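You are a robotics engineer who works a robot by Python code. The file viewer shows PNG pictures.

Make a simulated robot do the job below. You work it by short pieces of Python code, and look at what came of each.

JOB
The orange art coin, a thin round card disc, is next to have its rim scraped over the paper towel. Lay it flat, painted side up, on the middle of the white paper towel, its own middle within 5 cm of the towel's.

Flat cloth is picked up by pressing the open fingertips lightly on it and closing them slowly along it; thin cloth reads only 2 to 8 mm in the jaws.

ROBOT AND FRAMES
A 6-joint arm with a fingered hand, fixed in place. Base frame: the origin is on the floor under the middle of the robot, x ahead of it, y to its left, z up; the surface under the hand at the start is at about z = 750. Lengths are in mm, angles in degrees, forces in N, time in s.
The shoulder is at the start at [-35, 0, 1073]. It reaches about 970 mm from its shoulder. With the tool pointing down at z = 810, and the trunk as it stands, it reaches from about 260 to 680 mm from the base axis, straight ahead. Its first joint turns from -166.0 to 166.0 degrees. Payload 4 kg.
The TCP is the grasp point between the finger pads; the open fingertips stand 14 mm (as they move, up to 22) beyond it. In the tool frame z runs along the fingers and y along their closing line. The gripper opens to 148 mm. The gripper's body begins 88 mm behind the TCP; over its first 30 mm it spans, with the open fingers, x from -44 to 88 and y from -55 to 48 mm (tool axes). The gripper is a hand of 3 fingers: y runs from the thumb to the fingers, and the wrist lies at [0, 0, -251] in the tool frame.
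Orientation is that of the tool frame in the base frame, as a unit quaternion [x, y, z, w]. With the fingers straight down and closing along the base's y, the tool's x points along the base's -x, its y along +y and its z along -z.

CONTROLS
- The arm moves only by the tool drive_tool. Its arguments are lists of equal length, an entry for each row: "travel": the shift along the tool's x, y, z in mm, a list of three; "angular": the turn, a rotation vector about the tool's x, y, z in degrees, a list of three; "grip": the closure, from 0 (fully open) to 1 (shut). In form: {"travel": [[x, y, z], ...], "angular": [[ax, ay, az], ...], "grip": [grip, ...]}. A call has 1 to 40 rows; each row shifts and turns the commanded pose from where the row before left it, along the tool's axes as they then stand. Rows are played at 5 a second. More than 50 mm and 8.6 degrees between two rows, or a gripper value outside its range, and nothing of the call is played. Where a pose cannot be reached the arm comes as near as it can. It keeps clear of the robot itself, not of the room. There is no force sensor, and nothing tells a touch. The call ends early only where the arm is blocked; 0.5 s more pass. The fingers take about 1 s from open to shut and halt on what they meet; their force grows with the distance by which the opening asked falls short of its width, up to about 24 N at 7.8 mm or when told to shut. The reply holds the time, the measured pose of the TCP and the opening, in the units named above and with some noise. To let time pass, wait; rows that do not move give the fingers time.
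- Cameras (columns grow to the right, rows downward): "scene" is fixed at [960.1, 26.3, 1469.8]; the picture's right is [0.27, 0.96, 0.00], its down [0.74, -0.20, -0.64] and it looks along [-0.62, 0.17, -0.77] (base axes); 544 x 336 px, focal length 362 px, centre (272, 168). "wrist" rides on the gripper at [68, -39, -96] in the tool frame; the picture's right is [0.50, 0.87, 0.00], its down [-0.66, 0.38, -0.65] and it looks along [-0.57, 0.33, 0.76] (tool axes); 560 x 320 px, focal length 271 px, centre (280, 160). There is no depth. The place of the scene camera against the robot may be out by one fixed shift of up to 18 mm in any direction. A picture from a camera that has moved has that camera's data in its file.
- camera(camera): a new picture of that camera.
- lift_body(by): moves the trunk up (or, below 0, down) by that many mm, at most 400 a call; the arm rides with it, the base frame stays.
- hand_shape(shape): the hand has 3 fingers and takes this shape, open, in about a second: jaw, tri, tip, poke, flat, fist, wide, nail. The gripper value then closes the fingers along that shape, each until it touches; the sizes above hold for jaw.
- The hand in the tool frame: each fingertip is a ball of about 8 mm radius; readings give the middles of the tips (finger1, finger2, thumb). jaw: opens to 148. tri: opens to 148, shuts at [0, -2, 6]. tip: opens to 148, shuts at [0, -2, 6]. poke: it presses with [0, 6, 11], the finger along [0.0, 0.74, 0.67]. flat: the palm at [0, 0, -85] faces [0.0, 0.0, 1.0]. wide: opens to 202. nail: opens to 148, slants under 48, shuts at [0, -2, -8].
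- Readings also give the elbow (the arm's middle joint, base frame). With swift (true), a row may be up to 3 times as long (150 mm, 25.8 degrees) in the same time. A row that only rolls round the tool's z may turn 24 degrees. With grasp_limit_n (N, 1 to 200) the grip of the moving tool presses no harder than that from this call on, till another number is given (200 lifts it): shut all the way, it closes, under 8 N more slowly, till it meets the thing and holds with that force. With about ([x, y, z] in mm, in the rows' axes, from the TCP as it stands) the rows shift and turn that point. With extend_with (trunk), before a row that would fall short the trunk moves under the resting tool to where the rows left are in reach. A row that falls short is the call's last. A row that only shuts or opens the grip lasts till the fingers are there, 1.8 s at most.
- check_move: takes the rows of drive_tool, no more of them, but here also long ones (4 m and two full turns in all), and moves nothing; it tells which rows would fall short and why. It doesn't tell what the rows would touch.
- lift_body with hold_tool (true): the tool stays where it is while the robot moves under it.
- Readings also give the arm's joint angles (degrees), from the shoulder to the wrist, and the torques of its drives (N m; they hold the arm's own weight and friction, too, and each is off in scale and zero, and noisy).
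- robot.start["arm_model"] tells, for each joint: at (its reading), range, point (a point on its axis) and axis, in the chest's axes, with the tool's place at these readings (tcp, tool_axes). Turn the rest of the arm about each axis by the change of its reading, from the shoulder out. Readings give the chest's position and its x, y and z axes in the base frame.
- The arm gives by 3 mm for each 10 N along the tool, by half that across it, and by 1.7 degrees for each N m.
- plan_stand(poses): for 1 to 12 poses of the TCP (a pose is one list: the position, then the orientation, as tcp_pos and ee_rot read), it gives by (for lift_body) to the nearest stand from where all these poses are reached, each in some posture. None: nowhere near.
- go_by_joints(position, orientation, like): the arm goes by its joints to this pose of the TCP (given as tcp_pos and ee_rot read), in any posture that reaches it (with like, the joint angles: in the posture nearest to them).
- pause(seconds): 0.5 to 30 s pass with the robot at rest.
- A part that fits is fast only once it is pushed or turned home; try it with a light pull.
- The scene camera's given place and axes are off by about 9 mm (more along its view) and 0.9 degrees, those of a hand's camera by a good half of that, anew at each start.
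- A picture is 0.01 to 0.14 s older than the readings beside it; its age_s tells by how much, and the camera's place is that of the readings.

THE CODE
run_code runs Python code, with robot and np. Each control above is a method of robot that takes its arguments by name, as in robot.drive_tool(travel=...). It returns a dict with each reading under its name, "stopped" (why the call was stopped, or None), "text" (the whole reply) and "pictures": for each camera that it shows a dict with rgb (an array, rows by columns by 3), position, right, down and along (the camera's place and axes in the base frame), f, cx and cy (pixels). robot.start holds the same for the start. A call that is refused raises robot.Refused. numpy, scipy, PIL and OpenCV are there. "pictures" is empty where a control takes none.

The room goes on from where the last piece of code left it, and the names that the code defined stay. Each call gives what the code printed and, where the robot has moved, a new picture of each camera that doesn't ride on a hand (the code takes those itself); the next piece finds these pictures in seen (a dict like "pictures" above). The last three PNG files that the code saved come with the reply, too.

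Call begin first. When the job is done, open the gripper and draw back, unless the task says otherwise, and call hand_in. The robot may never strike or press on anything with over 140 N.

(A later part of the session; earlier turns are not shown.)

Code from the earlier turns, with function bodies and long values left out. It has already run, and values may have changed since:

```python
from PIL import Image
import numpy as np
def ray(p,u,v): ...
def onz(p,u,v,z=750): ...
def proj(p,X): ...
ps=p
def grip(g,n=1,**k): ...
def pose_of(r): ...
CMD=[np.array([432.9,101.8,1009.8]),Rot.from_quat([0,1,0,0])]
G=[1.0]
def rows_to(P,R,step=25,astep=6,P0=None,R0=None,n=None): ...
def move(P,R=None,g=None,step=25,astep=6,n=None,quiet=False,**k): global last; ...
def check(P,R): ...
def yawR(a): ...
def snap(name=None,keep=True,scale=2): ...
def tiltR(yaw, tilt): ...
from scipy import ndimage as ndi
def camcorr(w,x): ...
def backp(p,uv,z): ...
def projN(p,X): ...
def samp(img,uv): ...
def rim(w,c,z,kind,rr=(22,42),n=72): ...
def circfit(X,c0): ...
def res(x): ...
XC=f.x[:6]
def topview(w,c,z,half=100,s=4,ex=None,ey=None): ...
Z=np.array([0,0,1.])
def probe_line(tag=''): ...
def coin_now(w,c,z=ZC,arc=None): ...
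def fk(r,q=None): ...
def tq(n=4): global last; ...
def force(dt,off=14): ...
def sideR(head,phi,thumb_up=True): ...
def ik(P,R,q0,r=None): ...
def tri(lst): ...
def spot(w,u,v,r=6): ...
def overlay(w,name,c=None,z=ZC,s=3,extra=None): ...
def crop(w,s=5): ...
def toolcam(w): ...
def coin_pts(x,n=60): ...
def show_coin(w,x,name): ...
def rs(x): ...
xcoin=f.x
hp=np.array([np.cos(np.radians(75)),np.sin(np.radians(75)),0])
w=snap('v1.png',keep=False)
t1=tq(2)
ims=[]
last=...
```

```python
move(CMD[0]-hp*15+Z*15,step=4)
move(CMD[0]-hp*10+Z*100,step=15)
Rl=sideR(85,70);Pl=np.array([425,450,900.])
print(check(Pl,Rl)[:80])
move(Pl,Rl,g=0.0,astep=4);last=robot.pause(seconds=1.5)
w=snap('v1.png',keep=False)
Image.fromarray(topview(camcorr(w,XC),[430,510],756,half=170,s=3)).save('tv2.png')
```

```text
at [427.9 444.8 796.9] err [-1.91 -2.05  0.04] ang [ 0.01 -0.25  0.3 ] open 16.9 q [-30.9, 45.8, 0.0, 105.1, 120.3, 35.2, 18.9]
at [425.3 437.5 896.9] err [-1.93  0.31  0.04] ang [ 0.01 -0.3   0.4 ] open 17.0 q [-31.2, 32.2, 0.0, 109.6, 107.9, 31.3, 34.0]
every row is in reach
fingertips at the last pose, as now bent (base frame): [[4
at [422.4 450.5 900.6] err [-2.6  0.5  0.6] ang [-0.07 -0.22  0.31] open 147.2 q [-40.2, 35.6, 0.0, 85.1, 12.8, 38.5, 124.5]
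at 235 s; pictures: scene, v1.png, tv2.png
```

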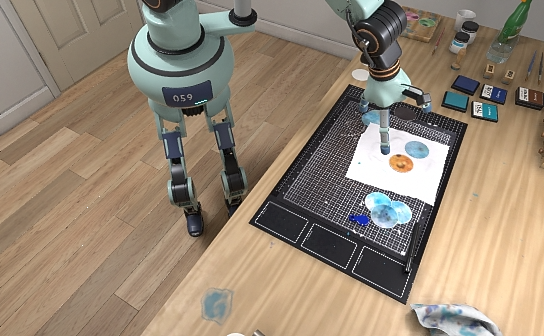

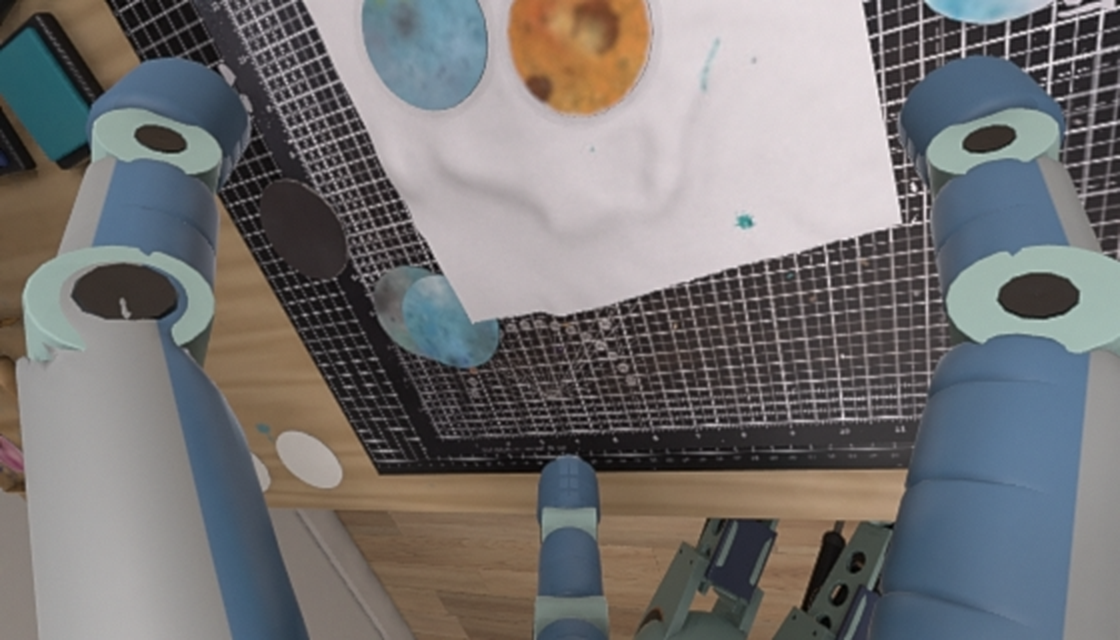

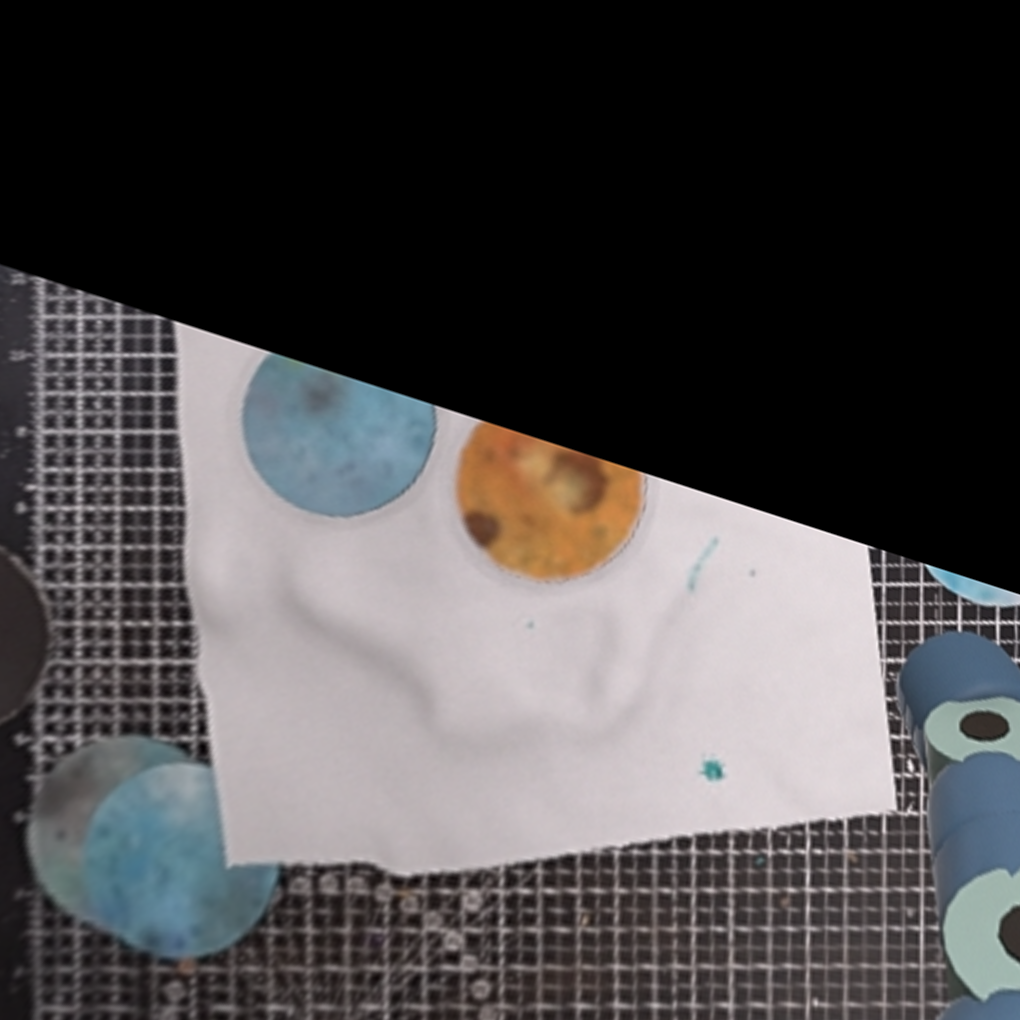

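```python
Pf=np.array([440,230,990.]);print(check(Pf,sideR(85,65))[:60])
move(Pf,sideR(85,65));last=robot.pause(seconds=2)
s1=robot.camera(camera='scene')['pictures']['scene']
cs=np.array([onz(s1,u/3,v/3,757) for u,v in((1112,369),(1348,437),(1301,615),(1037,529))]).mean(0)
im=s1['rgb'].astype(int);m=(im[...,0]-im[...,2]>50);m[:145]=0;m[182:]=0;m[:,:380]=0;m[:,422:]=0
m=ndi.binary_fill_holes(m);vv,uu=np.nonzero(m);cc=onz(s1,uu.mean()+.5,vv.mean()+.5,759)
print('towel',cs,'coin',cc,'dist',np.linalg.norm((cc-cs)[:2]))
A=ps['rgb'][0:336,230:544];B=s1['rgb'][0:336,230:544]
Image.fromarray(np.hstack([A,B])).resize((1570,840),Image.LANCZOS).save('cmp.png')
```

```text
every row is in reach
fingertips at the last pose, as now be
at [438.1 229.4 991.6] err [-1.9 -0.6  1.6] ang [-0.17 -0.46  0.2 ] open 147.2 q [-16.1, 14.0, 0.0, 104.6, 28.8, 46.3, 91.3]
towel [449.07 512.19 757.  ] coin [461.89 510.47 759.  ] dist 12.932871666154286
at 239 s; pictures: scene, cmp.png
```

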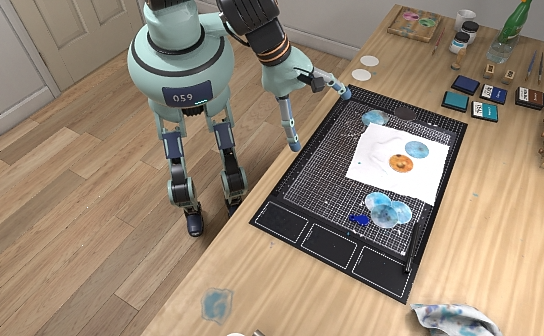

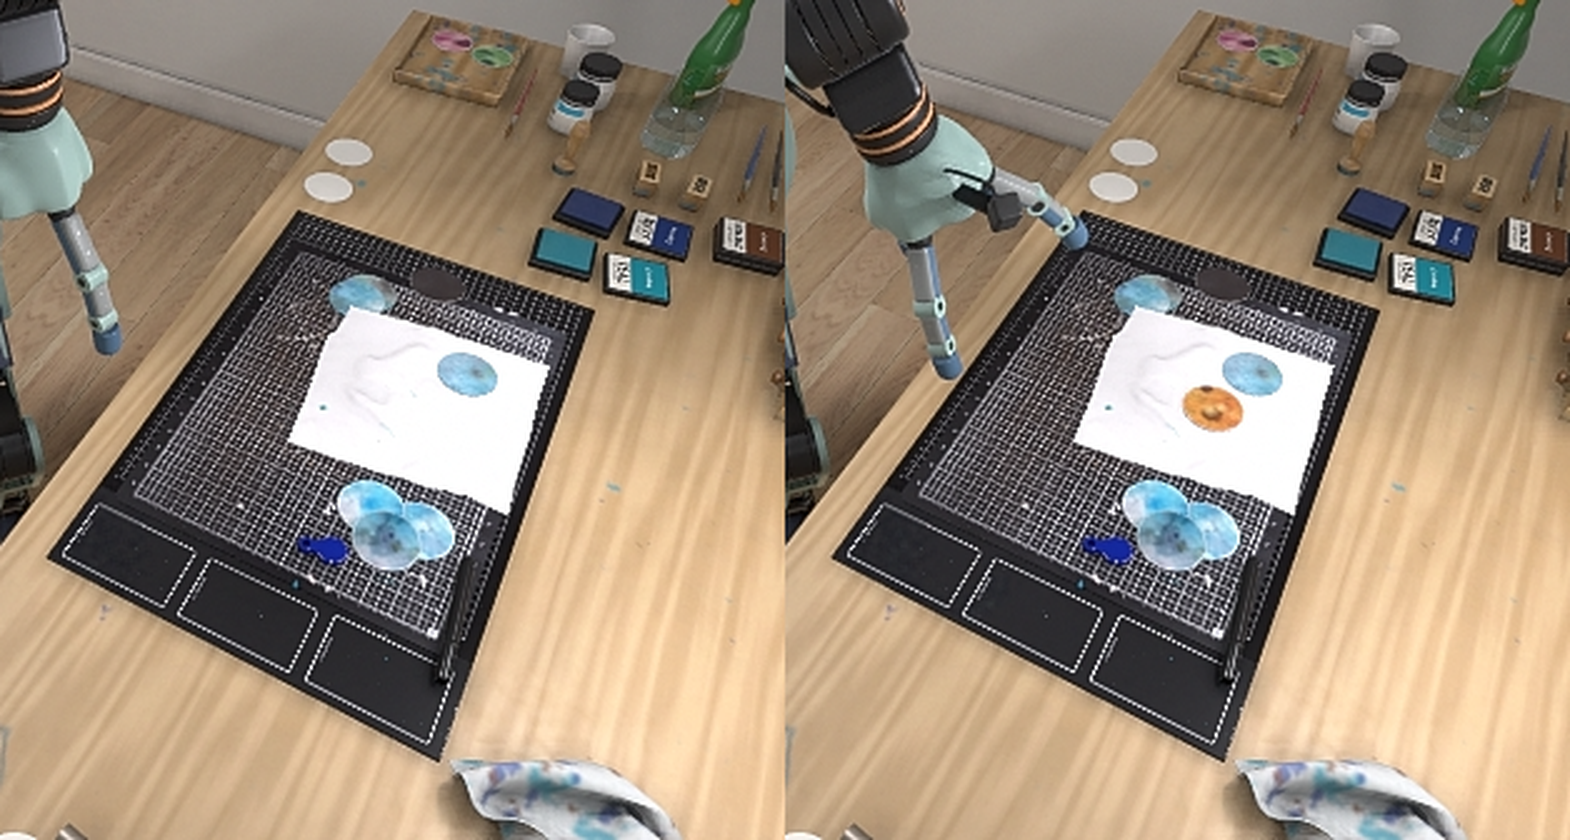

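Request:
hand_in()

```text
Handed in.
```

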